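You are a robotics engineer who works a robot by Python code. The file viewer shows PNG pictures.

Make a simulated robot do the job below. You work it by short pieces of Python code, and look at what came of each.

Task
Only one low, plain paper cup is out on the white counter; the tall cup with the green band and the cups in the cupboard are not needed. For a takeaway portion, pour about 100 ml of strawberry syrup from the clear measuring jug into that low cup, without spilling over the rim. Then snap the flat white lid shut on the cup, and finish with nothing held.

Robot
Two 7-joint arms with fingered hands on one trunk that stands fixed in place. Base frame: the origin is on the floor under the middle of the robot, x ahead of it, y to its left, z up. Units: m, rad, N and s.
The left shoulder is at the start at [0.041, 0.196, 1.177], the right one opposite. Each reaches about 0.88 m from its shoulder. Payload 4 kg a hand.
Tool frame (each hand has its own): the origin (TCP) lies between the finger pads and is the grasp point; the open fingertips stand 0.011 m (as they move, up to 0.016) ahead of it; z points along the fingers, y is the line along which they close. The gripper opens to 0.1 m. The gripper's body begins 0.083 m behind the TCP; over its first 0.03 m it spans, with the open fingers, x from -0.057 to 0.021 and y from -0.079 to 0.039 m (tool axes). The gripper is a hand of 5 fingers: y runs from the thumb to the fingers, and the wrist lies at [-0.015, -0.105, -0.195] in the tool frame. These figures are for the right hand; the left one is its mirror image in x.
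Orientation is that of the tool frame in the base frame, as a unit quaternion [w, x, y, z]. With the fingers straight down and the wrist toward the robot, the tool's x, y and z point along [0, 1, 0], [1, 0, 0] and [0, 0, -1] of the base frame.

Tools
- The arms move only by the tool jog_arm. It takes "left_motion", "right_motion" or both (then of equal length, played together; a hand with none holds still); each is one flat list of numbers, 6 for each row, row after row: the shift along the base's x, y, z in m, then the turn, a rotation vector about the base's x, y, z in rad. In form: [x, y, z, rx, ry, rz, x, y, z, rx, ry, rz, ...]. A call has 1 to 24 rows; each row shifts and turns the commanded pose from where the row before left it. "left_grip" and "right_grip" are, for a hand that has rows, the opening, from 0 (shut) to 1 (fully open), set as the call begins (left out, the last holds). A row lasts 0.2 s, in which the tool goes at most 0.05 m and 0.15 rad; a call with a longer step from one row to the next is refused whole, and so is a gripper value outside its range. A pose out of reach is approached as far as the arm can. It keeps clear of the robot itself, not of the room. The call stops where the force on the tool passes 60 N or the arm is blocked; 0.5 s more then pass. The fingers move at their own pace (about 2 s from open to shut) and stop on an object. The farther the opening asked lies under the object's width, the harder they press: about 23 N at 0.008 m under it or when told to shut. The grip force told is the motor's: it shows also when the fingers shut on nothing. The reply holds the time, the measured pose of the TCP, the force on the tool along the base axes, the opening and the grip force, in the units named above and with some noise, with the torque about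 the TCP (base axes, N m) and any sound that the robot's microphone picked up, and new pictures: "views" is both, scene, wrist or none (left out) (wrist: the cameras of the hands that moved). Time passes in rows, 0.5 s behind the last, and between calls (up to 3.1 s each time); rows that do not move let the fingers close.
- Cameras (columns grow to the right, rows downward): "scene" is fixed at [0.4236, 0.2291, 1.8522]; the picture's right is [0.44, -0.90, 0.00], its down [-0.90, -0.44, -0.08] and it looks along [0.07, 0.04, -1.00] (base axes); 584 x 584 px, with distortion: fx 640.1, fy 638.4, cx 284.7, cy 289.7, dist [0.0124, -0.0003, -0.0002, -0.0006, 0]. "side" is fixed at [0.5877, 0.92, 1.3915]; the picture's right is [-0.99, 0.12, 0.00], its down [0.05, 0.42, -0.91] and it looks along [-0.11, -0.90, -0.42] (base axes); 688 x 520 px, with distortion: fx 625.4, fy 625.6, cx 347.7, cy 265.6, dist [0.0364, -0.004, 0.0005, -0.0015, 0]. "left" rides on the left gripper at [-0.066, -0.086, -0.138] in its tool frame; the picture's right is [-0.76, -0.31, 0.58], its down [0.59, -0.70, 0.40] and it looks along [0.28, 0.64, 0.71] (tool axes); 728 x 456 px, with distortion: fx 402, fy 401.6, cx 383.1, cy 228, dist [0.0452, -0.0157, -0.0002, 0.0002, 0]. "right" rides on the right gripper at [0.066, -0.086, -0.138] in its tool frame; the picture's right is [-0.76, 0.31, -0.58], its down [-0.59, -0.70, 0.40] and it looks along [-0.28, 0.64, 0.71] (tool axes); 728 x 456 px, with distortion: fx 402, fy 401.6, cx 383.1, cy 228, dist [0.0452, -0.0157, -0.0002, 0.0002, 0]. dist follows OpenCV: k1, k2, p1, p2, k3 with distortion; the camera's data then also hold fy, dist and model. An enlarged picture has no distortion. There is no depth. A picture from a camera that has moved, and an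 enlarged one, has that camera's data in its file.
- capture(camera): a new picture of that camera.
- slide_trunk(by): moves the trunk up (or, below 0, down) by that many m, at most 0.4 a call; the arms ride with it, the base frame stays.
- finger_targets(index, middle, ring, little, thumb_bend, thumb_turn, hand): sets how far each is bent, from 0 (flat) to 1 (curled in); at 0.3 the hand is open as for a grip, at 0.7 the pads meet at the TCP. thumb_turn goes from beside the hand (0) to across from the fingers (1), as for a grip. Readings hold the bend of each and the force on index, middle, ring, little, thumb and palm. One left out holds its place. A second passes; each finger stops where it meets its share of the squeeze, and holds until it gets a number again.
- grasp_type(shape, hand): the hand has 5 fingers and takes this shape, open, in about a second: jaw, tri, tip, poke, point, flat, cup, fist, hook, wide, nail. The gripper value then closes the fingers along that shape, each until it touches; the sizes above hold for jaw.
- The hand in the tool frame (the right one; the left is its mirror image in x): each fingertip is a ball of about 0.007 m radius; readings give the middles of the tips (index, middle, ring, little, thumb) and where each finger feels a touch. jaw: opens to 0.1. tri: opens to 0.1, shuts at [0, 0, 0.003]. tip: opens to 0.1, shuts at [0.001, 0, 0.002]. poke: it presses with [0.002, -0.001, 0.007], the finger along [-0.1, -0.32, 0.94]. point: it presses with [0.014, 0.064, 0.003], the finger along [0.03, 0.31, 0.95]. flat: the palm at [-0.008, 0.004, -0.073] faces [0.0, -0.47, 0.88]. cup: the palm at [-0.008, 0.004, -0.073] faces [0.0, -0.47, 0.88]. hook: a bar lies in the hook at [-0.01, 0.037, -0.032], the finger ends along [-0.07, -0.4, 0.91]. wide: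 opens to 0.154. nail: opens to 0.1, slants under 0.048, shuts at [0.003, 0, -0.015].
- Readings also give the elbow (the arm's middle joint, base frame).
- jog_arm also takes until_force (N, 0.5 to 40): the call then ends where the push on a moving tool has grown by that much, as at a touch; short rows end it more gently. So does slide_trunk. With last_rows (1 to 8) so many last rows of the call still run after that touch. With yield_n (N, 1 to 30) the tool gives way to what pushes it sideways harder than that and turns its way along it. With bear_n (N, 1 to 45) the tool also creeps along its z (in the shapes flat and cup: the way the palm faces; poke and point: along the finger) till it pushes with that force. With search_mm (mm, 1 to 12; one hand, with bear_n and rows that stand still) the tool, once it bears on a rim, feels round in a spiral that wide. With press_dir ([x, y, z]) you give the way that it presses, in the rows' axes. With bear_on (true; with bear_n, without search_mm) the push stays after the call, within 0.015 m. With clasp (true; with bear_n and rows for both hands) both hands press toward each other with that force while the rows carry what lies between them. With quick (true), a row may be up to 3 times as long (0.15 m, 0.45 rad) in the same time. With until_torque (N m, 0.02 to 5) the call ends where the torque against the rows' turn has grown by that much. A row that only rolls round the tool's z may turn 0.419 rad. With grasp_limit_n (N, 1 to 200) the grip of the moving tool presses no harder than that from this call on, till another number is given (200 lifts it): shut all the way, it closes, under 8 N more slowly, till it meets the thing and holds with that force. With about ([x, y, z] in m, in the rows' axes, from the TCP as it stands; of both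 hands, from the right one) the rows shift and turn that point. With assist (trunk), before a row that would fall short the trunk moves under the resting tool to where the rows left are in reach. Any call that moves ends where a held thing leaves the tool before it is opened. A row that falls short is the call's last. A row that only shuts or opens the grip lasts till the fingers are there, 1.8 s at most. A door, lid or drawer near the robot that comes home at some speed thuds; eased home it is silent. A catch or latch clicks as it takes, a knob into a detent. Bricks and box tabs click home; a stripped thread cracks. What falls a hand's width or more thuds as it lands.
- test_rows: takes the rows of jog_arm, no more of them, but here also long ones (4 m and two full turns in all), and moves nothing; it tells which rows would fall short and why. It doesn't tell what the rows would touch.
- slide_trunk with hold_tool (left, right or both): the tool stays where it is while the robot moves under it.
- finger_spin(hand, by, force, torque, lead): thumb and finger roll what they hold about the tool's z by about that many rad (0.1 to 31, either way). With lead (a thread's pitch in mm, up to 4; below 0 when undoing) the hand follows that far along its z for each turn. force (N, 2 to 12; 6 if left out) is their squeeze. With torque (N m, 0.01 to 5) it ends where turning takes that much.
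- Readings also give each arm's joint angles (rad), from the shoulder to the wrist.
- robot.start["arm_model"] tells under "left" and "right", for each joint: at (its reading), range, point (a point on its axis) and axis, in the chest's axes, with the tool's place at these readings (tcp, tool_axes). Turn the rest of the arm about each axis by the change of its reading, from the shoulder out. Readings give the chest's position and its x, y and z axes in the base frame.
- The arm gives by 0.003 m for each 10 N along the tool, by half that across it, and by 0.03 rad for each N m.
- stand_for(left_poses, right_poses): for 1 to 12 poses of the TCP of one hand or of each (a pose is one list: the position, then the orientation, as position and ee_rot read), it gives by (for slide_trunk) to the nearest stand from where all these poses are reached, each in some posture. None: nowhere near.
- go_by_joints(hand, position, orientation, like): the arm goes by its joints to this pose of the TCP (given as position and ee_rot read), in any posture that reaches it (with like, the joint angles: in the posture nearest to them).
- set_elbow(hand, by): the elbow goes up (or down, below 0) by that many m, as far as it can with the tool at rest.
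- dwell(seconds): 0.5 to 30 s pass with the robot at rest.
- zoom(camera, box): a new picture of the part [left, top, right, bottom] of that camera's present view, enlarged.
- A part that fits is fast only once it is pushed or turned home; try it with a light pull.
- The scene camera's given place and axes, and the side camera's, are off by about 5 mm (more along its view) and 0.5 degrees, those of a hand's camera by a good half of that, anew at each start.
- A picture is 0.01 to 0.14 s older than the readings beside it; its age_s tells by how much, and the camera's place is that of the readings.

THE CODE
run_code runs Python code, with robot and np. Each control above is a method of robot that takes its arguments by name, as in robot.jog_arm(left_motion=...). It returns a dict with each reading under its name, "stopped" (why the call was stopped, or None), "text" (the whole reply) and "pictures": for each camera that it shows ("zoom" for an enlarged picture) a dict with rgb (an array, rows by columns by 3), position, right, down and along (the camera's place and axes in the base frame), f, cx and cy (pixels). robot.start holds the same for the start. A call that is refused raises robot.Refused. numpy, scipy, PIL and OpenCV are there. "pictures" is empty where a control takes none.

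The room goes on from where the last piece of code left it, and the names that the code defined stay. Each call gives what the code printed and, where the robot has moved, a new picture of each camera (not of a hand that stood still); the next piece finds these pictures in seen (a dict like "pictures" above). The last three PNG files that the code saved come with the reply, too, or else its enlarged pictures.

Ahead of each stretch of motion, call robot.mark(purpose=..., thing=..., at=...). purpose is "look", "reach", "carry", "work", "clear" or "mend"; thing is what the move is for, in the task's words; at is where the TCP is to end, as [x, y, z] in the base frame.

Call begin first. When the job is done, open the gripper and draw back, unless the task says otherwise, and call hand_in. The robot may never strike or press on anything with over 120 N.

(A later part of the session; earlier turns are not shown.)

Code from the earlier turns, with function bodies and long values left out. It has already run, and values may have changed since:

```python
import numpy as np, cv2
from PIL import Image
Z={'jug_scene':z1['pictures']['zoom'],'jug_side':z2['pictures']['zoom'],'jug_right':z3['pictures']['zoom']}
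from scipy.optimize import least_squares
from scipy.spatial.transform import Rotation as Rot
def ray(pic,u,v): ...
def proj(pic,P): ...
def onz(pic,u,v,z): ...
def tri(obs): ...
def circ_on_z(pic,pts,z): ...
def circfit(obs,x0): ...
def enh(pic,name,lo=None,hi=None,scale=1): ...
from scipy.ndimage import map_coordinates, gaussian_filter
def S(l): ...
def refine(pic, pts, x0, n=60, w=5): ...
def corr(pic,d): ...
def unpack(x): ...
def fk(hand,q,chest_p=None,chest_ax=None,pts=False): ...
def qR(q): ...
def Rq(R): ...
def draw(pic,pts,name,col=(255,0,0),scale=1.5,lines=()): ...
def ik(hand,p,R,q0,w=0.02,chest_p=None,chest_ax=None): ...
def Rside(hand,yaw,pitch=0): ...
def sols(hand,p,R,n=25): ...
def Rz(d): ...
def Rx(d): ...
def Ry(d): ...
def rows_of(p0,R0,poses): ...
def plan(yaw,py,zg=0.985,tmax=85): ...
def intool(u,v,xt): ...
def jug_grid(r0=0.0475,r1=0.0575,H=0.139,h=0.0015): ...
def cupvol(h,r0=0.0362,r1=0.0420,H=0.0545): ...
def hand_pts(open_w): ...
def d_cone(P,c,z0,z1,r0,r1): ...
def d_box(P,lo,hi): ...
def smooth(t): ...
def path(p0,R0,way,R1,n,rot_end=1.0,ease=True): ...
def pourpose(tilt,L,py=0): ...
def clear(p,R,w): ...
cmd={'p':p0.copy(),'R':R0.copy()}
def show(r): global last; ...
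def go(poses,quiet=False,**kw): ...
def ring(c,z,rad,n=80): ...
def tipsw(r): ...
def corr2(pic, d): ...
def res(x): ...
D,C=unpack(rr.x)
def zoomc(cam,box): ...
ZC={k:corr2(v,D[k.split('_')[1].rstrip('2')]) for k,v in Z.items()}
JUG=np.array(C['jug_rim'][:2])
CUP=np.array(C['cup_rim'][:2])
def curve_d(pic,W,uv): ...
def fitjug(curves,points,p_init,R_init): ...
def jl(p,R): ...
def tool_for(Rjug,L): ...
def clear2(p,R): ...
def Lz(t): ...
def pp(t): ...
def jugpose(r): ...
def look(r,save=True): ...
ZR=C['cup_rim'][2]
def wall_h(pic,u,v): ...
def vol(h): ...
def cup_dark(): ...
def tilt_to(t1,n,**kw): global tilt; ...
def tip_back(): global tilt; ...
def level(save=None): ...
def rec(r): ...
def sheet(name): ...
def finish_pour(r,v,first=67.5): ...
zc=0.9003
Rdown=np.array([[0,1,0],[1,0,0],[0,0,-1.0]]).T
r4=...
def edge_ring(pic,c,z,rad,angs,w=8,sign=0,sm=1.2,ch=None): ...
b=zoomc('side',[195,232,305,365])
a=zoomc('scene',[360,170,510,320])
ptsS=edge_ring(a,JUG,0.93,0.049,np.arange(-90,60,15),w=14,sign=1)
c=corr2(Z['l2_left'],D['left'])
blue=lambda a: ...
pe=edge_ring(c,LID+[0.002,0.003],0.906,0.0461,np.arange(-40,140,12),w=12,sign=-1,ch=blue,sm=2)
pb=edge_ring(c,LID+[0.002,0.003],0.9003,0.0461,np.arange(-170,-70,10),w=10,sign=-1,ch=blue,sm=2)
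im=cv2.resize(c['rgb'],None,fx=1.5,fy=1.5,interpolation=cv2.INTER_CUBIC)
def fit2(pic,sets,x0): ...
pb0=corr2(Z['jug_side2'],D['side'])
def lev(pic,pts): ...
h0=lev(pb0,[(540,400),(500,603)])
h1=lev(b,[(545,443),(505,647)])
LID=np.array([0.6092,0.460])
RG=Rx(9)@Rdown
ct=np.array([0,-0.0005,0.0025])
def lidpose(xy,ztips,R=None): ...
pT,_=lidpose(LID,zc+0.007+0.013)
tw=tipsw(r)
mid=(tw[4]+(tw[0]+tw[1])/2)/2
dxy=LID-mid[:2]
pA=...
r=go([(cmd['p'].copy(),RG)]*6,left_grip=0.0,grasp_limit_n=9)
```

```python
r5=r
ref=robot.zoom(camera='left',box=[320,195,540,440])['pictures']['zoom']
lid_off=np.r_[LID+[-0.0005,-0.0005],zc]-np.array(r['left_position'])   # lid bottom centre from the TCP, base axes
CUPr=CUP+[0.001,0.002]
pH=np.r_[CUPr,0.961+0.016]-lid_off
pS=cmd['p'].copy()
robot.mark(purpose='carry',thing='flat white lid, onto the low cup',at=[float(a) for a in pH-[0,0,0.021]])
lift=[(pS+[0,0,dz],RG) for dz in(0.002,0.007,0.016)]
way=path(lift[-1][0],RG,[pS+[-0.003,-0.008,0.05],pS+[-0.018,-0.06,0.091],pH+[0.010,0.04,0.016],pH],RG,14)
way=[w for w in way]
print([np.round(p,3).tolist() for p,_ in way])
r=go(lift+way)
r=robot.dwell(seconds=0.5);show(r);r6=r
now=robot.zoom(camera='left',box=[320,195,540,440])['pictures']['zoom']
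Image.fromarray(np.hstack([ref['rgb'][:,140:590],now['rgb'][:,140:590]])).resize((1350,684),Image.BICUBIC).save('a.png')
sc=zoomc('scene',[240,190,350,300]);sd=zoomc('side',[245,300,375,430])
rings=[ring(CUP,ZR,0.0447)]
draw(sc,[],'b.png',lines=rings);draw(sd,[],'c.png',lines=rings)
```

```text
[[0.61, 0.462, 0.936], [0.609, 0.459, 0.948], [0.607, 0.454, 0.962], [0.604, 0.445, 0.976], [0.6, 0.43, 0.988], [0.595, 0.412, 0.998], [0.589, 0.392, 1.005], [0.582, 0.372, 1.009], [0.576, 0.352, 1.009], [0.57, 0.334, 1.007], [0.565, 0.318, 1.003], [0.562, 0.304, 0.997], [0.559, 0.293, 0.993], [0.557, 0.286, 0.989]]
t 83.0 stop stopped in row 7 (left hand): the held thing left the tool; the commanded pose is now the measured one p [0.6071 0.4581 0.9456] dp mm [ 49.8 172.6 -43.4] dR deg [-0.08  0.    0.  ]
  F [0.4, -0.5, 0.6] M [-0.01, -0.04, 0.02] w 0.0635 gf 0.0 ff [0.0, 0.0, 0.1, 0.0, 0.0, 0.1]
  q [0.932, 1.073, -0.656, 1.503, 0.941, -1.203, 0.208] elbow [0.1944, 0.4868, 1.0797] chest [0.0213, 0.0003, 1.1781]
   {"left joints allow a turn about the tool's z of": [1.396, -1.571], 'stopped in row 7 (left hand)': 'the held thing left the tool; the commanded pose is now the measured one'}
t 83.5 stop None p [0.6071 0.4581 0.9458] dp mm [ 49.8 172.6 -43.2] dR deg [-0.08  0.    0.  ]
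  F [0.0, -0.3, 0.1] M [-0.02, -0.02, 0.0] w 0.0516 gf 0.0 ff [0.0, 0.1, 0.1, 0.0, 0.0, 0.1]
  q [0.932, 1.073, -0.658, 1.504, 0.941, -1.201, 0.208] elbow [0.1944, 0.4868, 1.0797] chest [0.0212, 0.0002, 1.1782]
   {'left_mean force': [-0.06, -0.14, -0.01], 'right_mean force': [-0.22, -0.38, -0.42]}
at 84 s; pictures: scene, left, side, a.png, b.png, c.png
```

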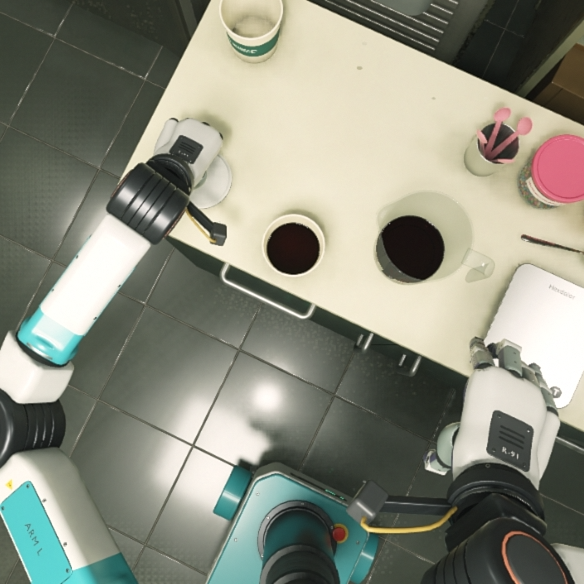

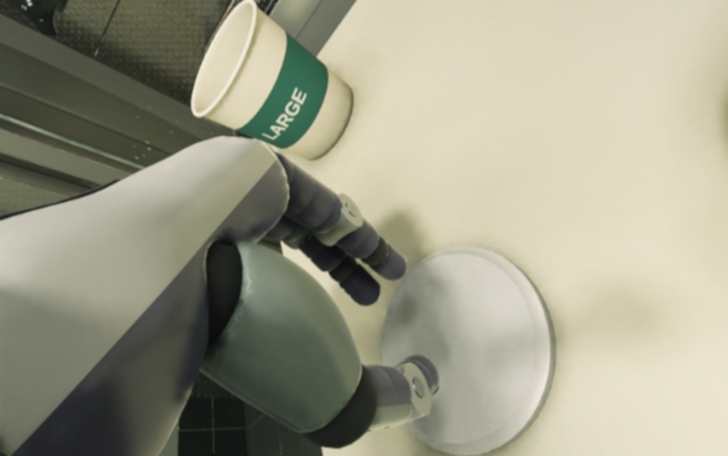

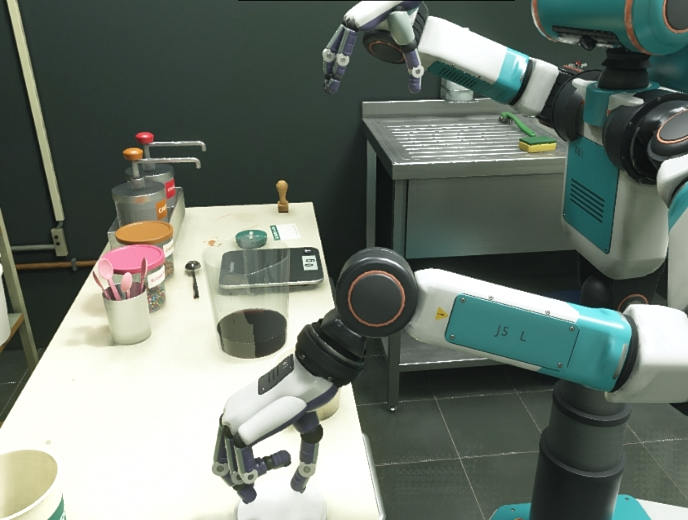

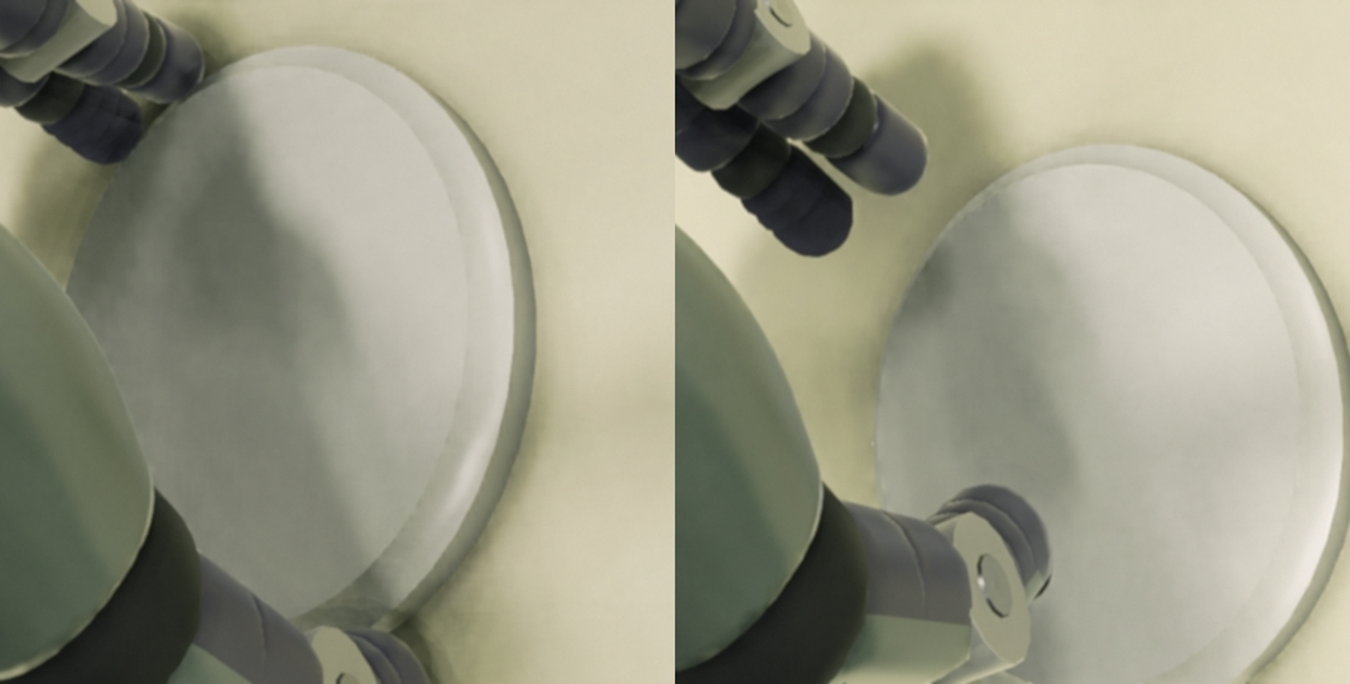

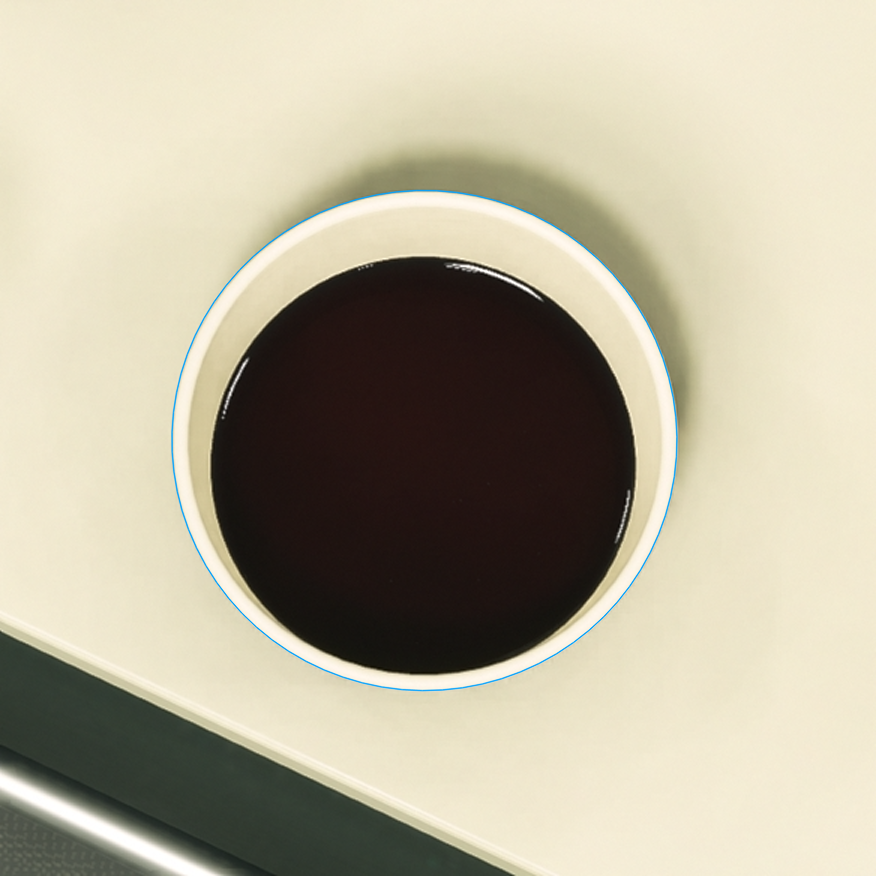

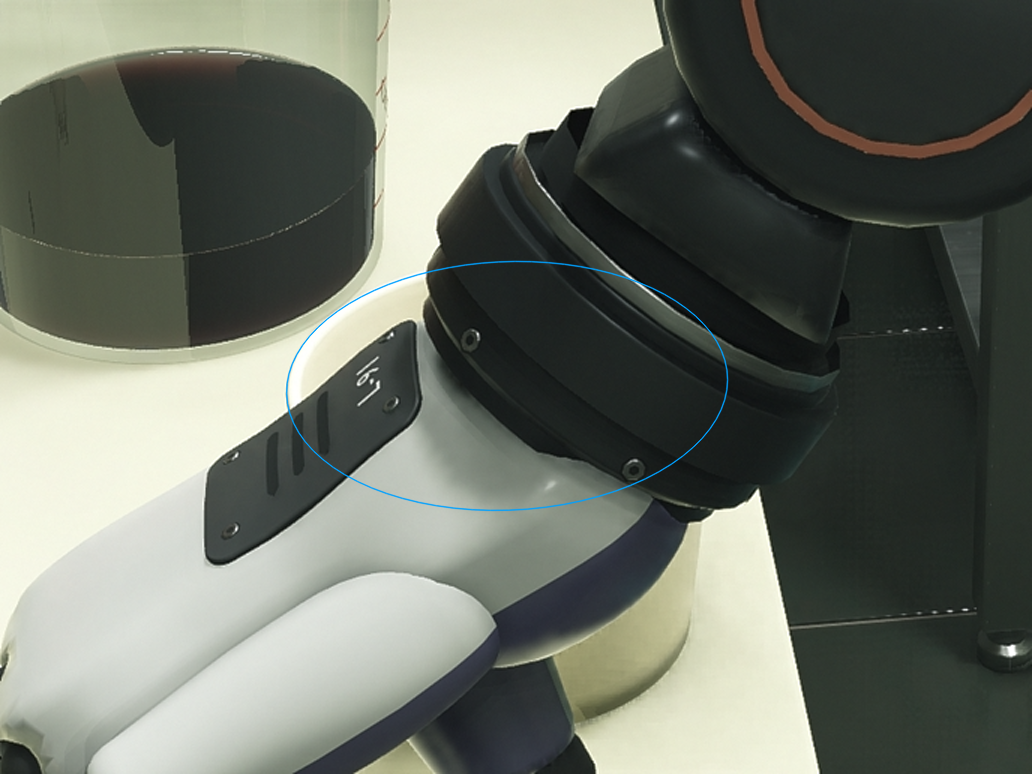

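```python
cmd['p']=np.array(r6['left_position']);cmd['R']=qR(r6['left_ee_rot'])
a=zoomc('scene',[150,120,260,230])
pts=edge_ring(a,C['lid_top'][:2]+np.array([-0.012,-0.003]),0.9085,0.0461,np.arange(-170,-50,8),w=16,sign=-1,ch=blue,sm=1.5)
a0=ZC['lid_scene']
pts0=edge_ring(a0,C['lid_top'][:2],0.9085,0.0461,np.arange(-170,-50,8),w=8,sign=-1,ch=blue,sm=1.5)
def fitc(pic,pts,z,rad,x0):
    q=least_squares(lambda x:curve_d(pic,ring(x,z,rad,200),np.array(pts))*1000,x0,loss='soft_l1',x_scale=.001,f_scale=0.3);return q.x,np.round(q.fun,1)
n1=fitc(a,pts,0.9085,0.0461,LID-[0.012,0.003]);n0=fitc(a0,pts0,0.9085,0.0461,LID);print(n0,n1)
LID2=LID+n1[0]-n0[0];print('LID2',LID2)
draw(a,[],'b.png',lines=[ring(n1[0],0.9085,0.0461)])
c=zoomc('left',[365,225,590,456])
draw(c,[],'a.png',lines=[ring(LID2,0.9093,0.0416),ring(LID2,0.9005,0.0461)])
e=ZC['a_left']['rgb'][15:215,80:340]
Image.fromarray(e).resize((1040,800),Image.BICUBIC).save('c.png')
```

```text
(array([0.60738557, 0.45687495]), array([ 0.1,  0.1,  0. ,  0.1, -0. , -0. , -0. , -0.1, -0. , -0. , -0. ,
       -0. , -0. ,  0. ,  0.2])) (array([0.59525429, 0.45456638]), array([ 0.7, -0. , -0.2, -0.2, -0.2,  1.3,  1.3, -0.2, -0.1, -0.1, -0.1,
       -0. ,  0.1,  0.2]))
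LID2 [0.59706872 0.45769142]
at 85 s; pictures: b.png, a.png, c.png
```

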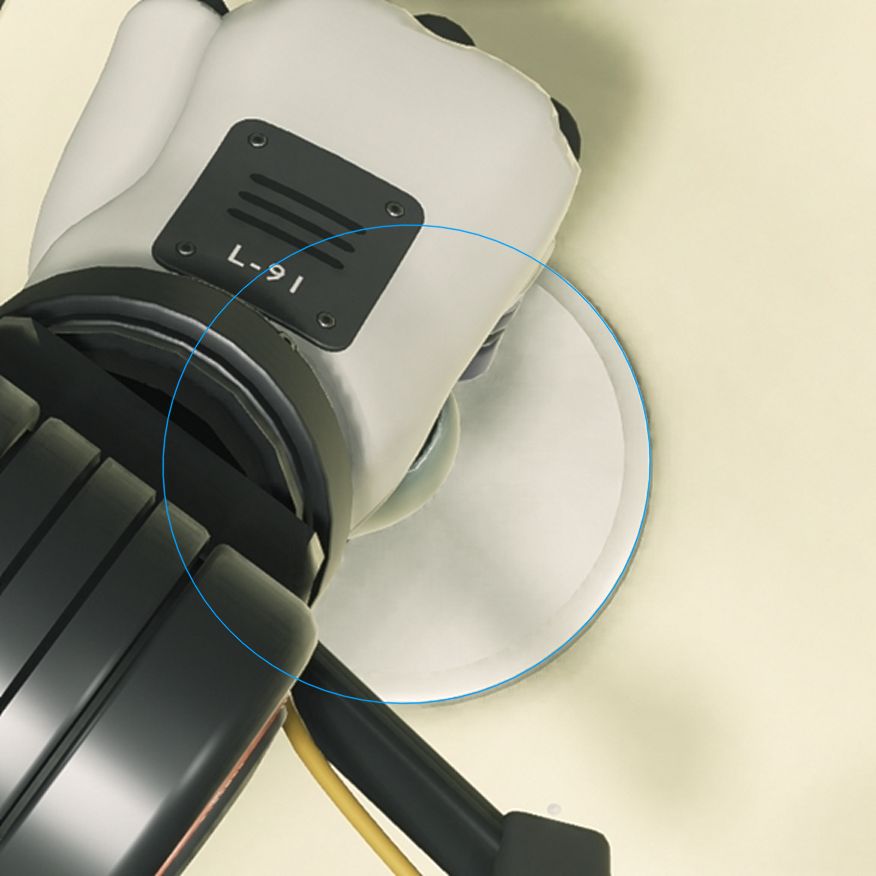

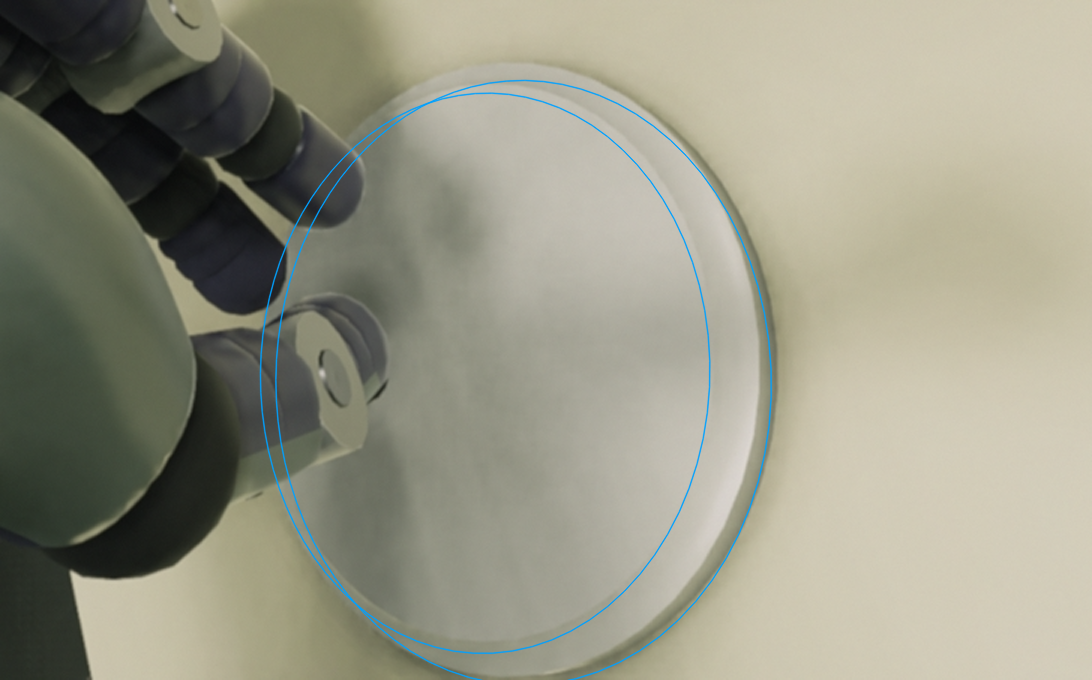

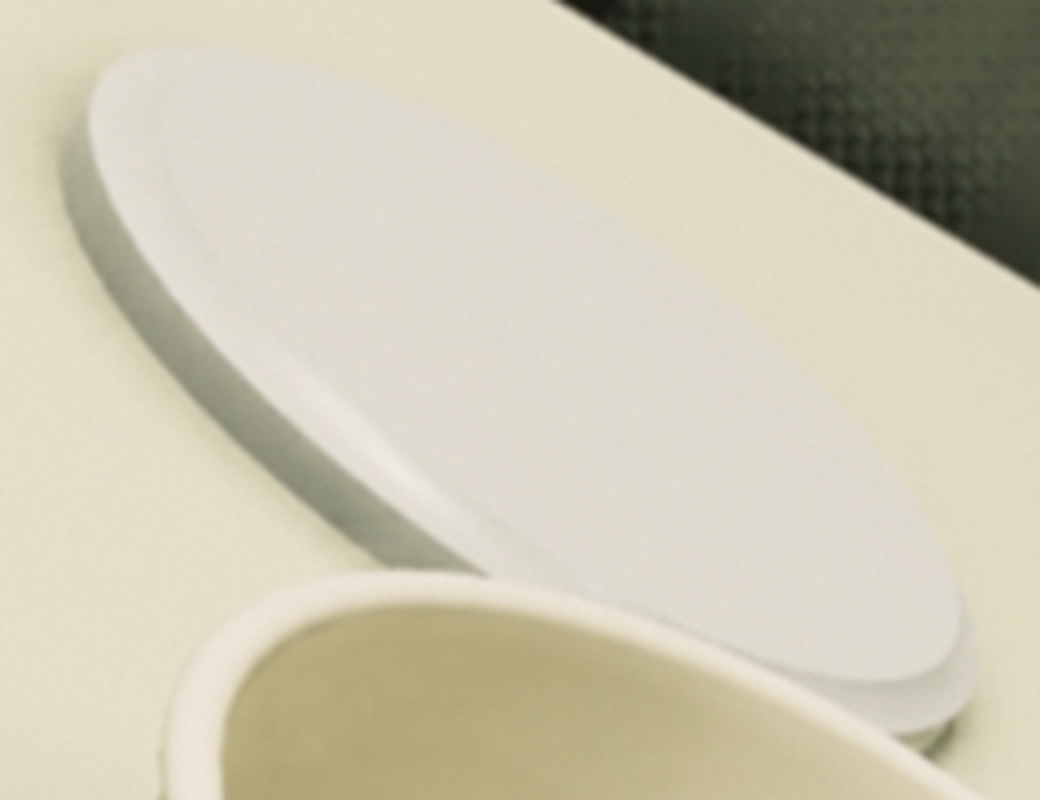

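```python
LID=LID2.copy();RG=Rx(7)@Rdown;zc=0.9005
robot.mark(purpose='mend',thing='flat white lid, grip it anew lower on its edge',at=[float(LID[0]),float(LID[1]),0.910])
pT,_=lidpose(LID+[0.0005,0.0005],zc+0.007+0.014)
r=go(path(cmd['p'],cmd['R'],[(cmd['p']+pT)/2+[0,0,0.004],pT],RG,10),left_grip=1.0)
if r['left_grip_width']<0.098: r=go([(pT,RG)]*2)
tw=tipsw(r);mid=(tw[4]+(tw[0]+tw[1])/2)/2;print('mid',mid)
dxy=LID-mid[:2];print(dxy)
if np.linalg.norm(dxy)<0.005 and r['left_grip_width']>=0.098:
    pA=cmd['p'].copy();dz=mid[2]-(zc+0.007+0.002)
    r=go([(pA+np.r_[dxy*min(1,i/3),-dz*i/4],RG) for i in range(1,5)])
    r=go([(cmd['p'].copy(),RG)]*6,bear_n=4,press_dir=[0,0,-1])
    print('tips',np.round(tipsw(r),4));print(r['text'][:200])
    draw(zoomc('left',[330,150,640,456]),tipsw(r),'a.png')
    draw(zoomc('side',[190,410,360,520]),[],'c.png')
```

```text
t 87.4 stop None p [0.5978 0.4588 0.9227] dp mm [-0.3  0.9 -1.3] dR deg [ 0.46 -0.17  0.07]
  F [-0.4, -0.2, -0.5] M [-0.01, 0.04, 0.0] w 0.1003 gf 0.0 ff [0.0, 0.1, 0.0, 0.0, 0.0, 0.0]
  q [0.86, 1.103, -0.646, 1.525, 0.963, -1.14, 0.23] elbow [0.1809, 0.4927, 1.0729] chest [0.0212, 0.0003, 1.1782]
   {"left joints allow a turn about the tool's z of": [1.396, -2.443]}
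mid [0.59713275 0.45900754 0.91995185]
[-6.40315581e-05 -1.31611621e-03]
t 88.6 stop None p [0.5991 0.458  0.9122] dp mm [ 1.1  1.4 -1.3] dR deg [ 0.38 -0.09  0.08]
  F [-0.1, -0.2, -0.3] M [-0.01, -0.01, 0.0] w 0.1003 gf 0.1 ff [0.0, 0.0, 0.1, 0.0, 0.0, 0.1]
  q [0.845, 1.096, -0.649, 1.518, 0.955, -1.121, 0.234] elbow [0.1794, 0.4936, 1.0723] chest [0.0214, 0.0003, 1.1781]
   {"left joints allow a turn about the tool's z of": [1.396, -2.443]}
t 89.9 stop None p [0.5995 0.458  0.9101] dp mm [ 1.5  1.4 -3.4] dR deg [0.29 0.   0.  ]
  F [-0.1, 0.1, 2.6] M [-0.01, 0.25, 0.03] w 0.0995 gf 0.1 ff [0.0, 0.0, 0.0, 0.1, 3.7, 0.0]
  q [0.845, 1.089, -0.651, 1.511, 0.953, -1.122, 0.23] elbow [0.1776, 0.492, 1.0684] chest [0.0217, -0.0003, 1.1779]
   {'left_mean force': [0.44, -0.09, 2.31], 'left_touch': [None, None, None, None, [-0.0029, -0.0651, 0.0106]], 'right_mean force': [-0.26, 0.1, -0.01], "left joints allow a turn about the tool's z of": [1.396, -2.443]}
tips [[0.6549 0.4491 0.909 ]
 [0.6568 0.4671 0.9064]
 [0.5838 0.476  0.954 ]
 [0.5838 0.4847 0.9632]
 [0.5405 0.4597 0.9075]]
t: 89.9
left_position: [0.5995, 0.458, 0.9101]
left_ee_rot: [-0.045, 0.706, 0.706, 0.045]
left_ft_force: [-0.1, 0.1, 2.6]
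left_mean force: [0.44, -0.09, 2.31]
left_moment: [-0.01, 0.25, 0.03]
left_gri
at 90 s; pictures: scene, left, side, a.png, c.png
```

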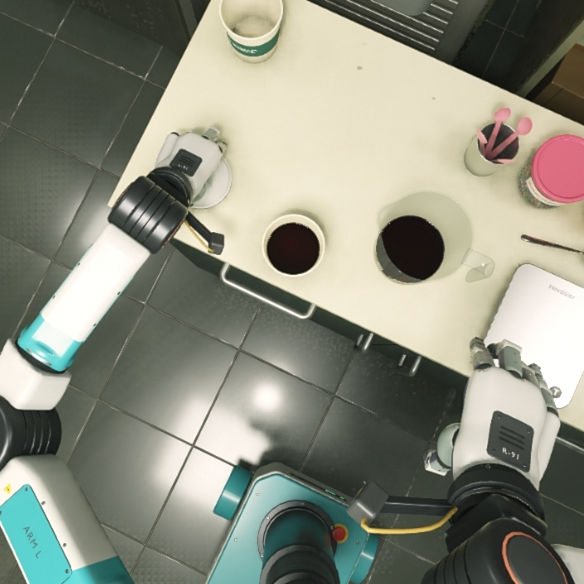

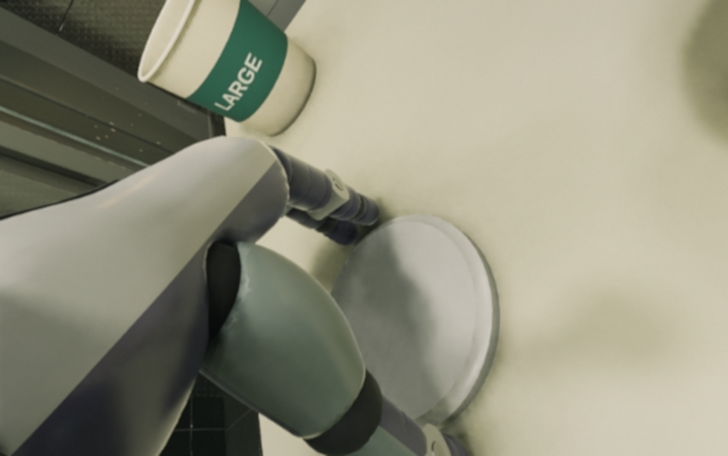

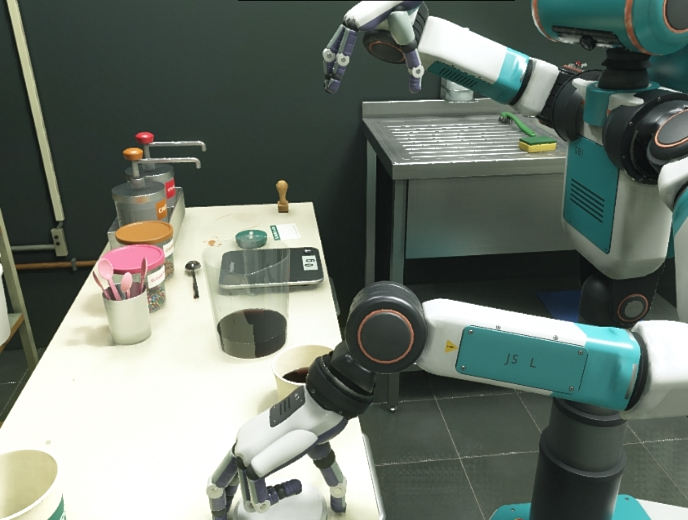

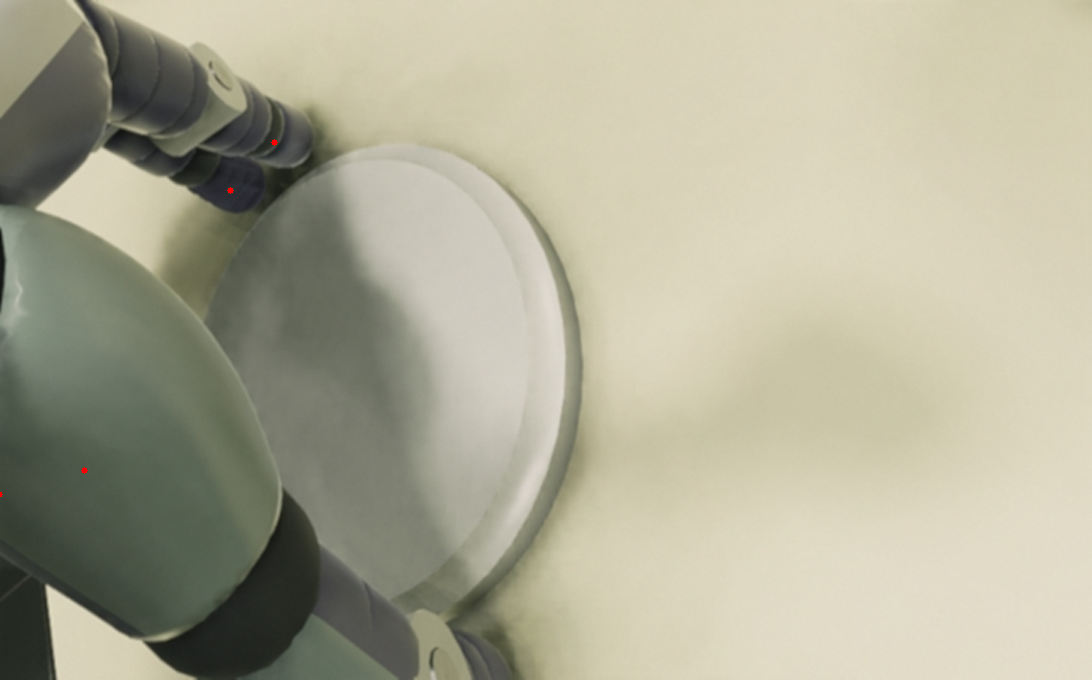

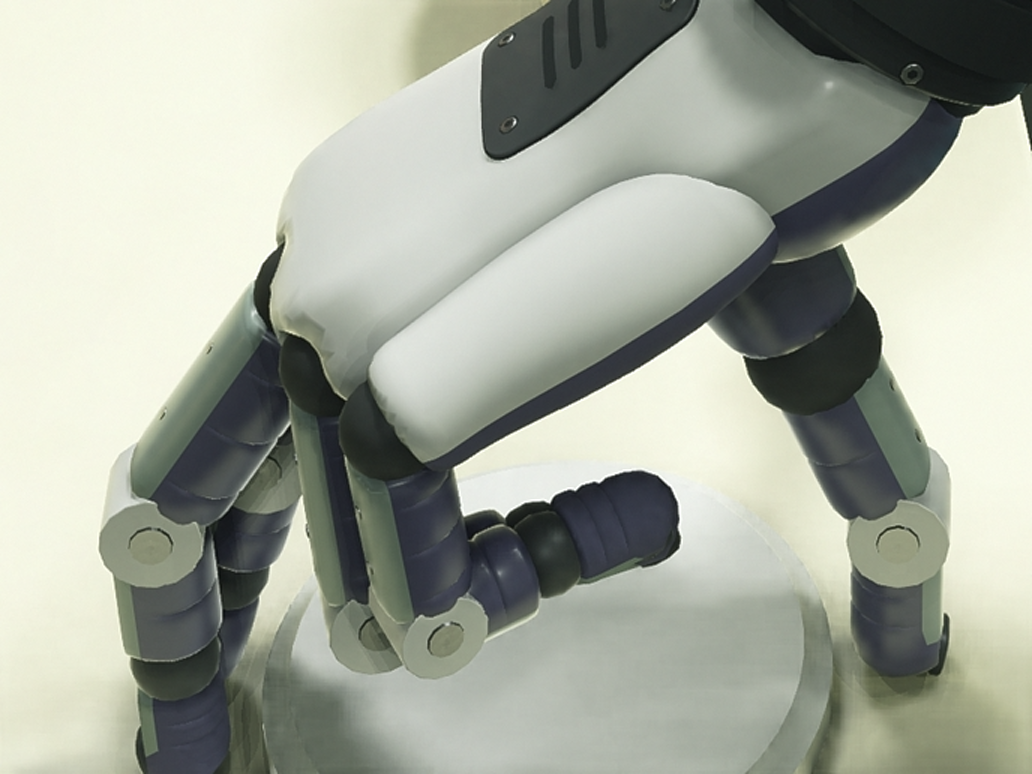

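```python
RG2=Ry(1.0)@Rx(0.7)@RG
pc=cmd['p'].copy()
r=go([(pc,Rot.from_rotvec(Rot.from_matrix(RG2@RG.T).as_rotvec()*e).as_matrix()@RG) for e in(0.5,1,1,1)],bear_n=4,press_dir=[0,0,-1])
print('tips',np.round(tipsw(r),4))
r=go([(pc,RG2)]*7,left_grip=0.0,grasp_limit_n=5,bear_n=4,press_dir=[0,0,-1])
print('tips',np.round(tipsw(r),4),r['left_bend'])
def touchw(r): return [None if t is None else np.round(np.array(r['left_position'])+qR(r['left_ee_rot'])@t,4).tolist() for t in r.get('left_touch',[])]
print(touchw(r))
draw(zoomc('left',[330,150,640,456]),[],'a.png')
draw(zoomc('side',[190,410,360,520]),[],'c.png')
```

```text
t 91.2 stop None p [0.5995 0.4581 0.91  ] dp mm [ 1.5  1.5 -3.5] dR deg [-0.16 -0.28  0.13]
  F [-0.2, -0.1, 4.2] M [0.01, -0.06, 0.07] w 0.1 gf 0.1 ff [0.0, 1.8, 0.1, 0.1, 1.5, 0.1]
  q [0.853, 1.084, -0.654, 1.504, 0.949, -1.136, 0.227] elbow [0.1813, 0.4911, 1.068] chest [0.0216, -0.0004, 1.1779]
   {'left_mean force': [0.12, -0.17, 3.55], 'left_touch': [None, [0.0062, 0.0619, 0.0098], None, None, [-0.0044, -0.0624, 0.0105]], 'right_mean force': [0.11, 0.27, 0.1], "left joints allow a turn about the tool's z of": [1.396, -2.443]}
tips [[0.6549 0.4493 0.9081]
 [0.6567 0.4674 0.9056]
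 [0.5843 0.4758 0.9542]
 [0.5844 0.4845 0.9634]
 [0.5422 0.4578 0.9074]]
t 93.0 stop None p [0.5995 0.4581 0.9106] dp mm [ 1.5  1.5 -2.9] dR deg [-0.16 -0.28  0.13]
  F [-1.6, 0.1, 3.8] M [0.01, 0.02, -0.02] w 0.0924 gf 4.6 ff [1.3, 4.1, 0.0, 0.1, 5.3, 0.0]
  q [0.855, 1.084, -0.654, 1.504, 0.951, -1.136, 0.223] elbow [0.1813, 0.4911, 1.068] chest [0.0215, -0.0003, 1.1779]
   {'left_mean force': [-0.61, -0.22, 4.32], 'left_touch': [[-0.0086, 0.0467, 0.0021], [0.0055, 0.0508, 0.0074], None, None, [-0.0002, -0.0521, 0.0068]], 'right_mean force': [0.08, 0.03, 0.15], "left joints allow a turn about the tool's z of": [1.396, -2.443]}
tips [[0.6515 0.4494 0.9076]
 [0.6514 0.4677 0.9074]
 [0.5806 0.4747 0.9639]
 [0.5834 0.4816 0.9731]
 [0.5453 0.4585 0.9083]] [0.33, 0.34, 0.99, 1.0, 0.33, 0.98]
[[0.6462, 0.45, 0.9068], [0.6502, 0.4646, 0.9033], None, None, [0.5473, 0.4587, 0.9045]]
at 93 s; pictures: scene, left, side, a.png, c.png
```

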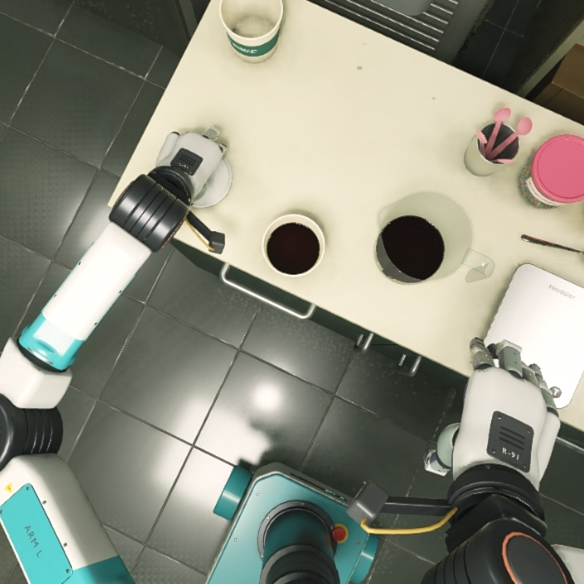

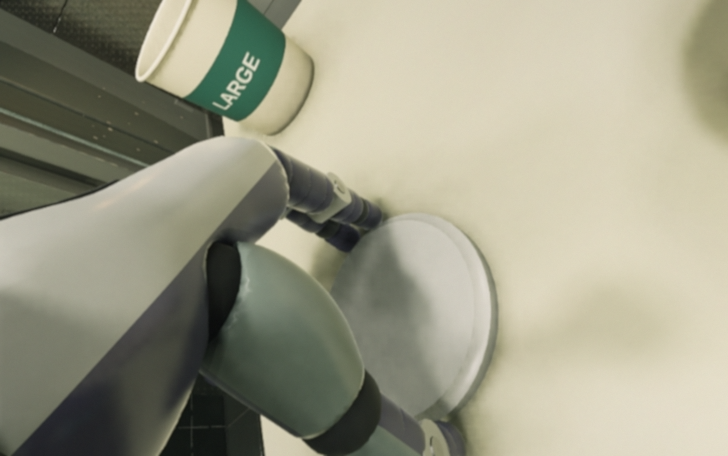

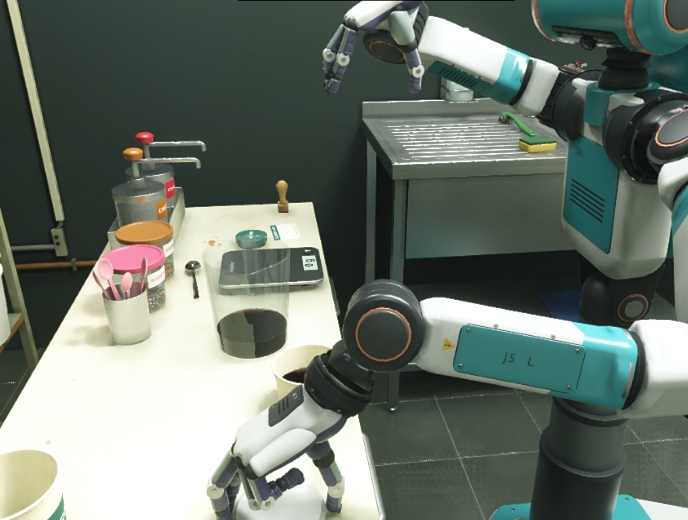

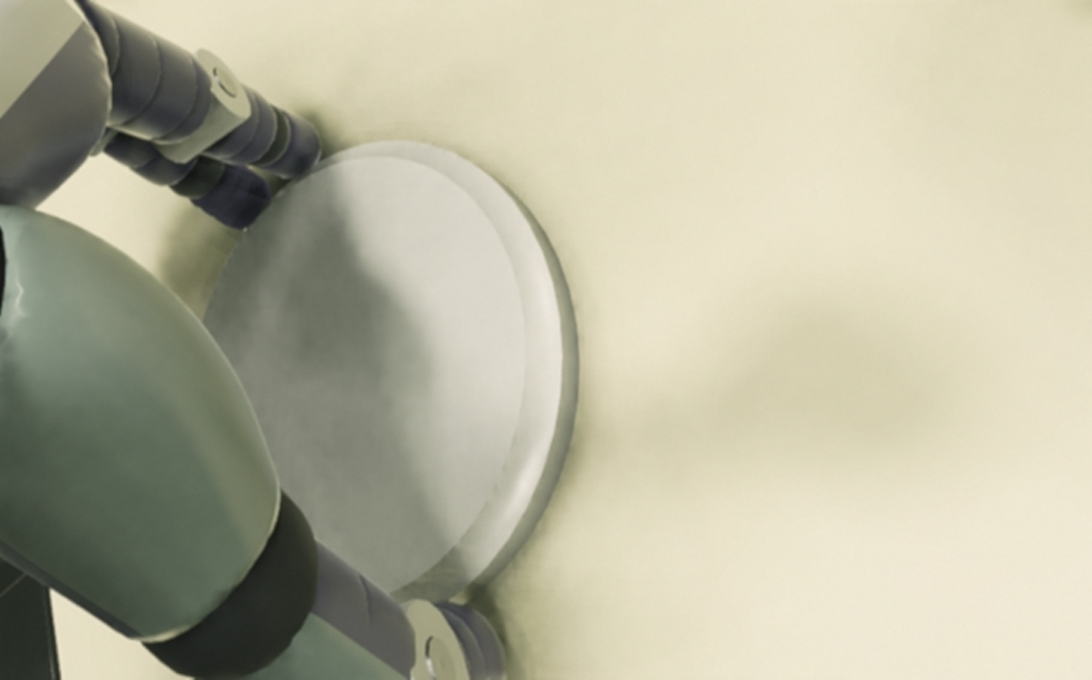

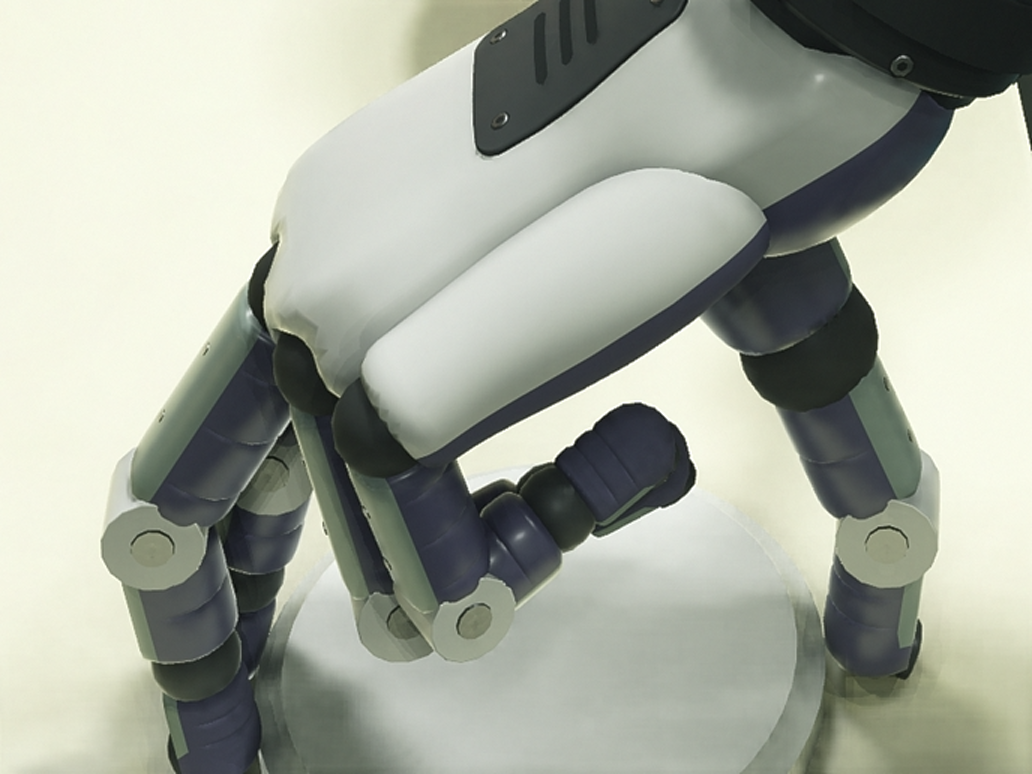

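```python
r5=r;RG=RG2
ref=robot.zoom(camera='left',box=[320,195,540,440])['pictures']['zoom']
cmd['p']=np.array([pc[0],pc[1],r['left_position'][2]-0.001])
pS=cmd['p'].copy()
robot.mark(purpose='carry',thing='flat white lid, onto the low cup',at=[0.557,0.285,0.967])
r=go([(pS+[0,0,dz],RG) for dz in(0.001,0.0025,0.005,0.009,0.014)])
print('tips',np.round(tipsw(r),4),touchw(r))
now=robot.zoom(camera='left',box=[320,195,540,440])['pictures']['zoom']
def pair(a,b,name): Image.fromarray(np.hstack([a['rgb'][:,140:590],b['rgb'][:,140:590]])).resize((1350,684),Image.BICUBIC).save(name)
pair(ref,now,'a.png');draw(zoomc('side',[190,410,360,520]),[],'c.png')
```

```text
t 94.4 stop None p [0.5975 0.4573 0.9223] dp mm [-0.5  0.7 -1.3] dR deg [-0.24 -0.02 -0.01]
  F [-0.3, 0.0, -0.1] M [0.0, 0.03, -0.03] w 0.0922 gf 4.8 ff [1.5, 2.4, 0.0, 0.0, 3.7, 0.1]
  q [0.873, 1.087, -0.649, 1.51, 0.96, -1.164, 0.218] elbow [0.1861, 0.4918, 1.0713] chest [0.022, -0.0001, 1.1779]
   {'left_touch': [[-0.0074, 0.0477, 0.0017], [0.0074, 0.0469, 0.005], None, None, [0.001, -0.0481, 0.0053]], "left joints allow a turn about the tool's z of": [1.396, -2.443]}
tips [[0.6494 0.4484 0.919 ]
 [0.6495 0.4668 0.9188]
 [0.5784 0.4735 0.9764]
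 [0.5817 0.4807 0.986 ]
 [0.5433 0.4578 0.9203]] [[0.6451, 0.4502, 0.9188], [0.6443, 0.4653, 0.9175], None, None, [0.5493, 0.459, 0.918]]
at 94 s; pictures: scene, left, side, a.png, c.png
```

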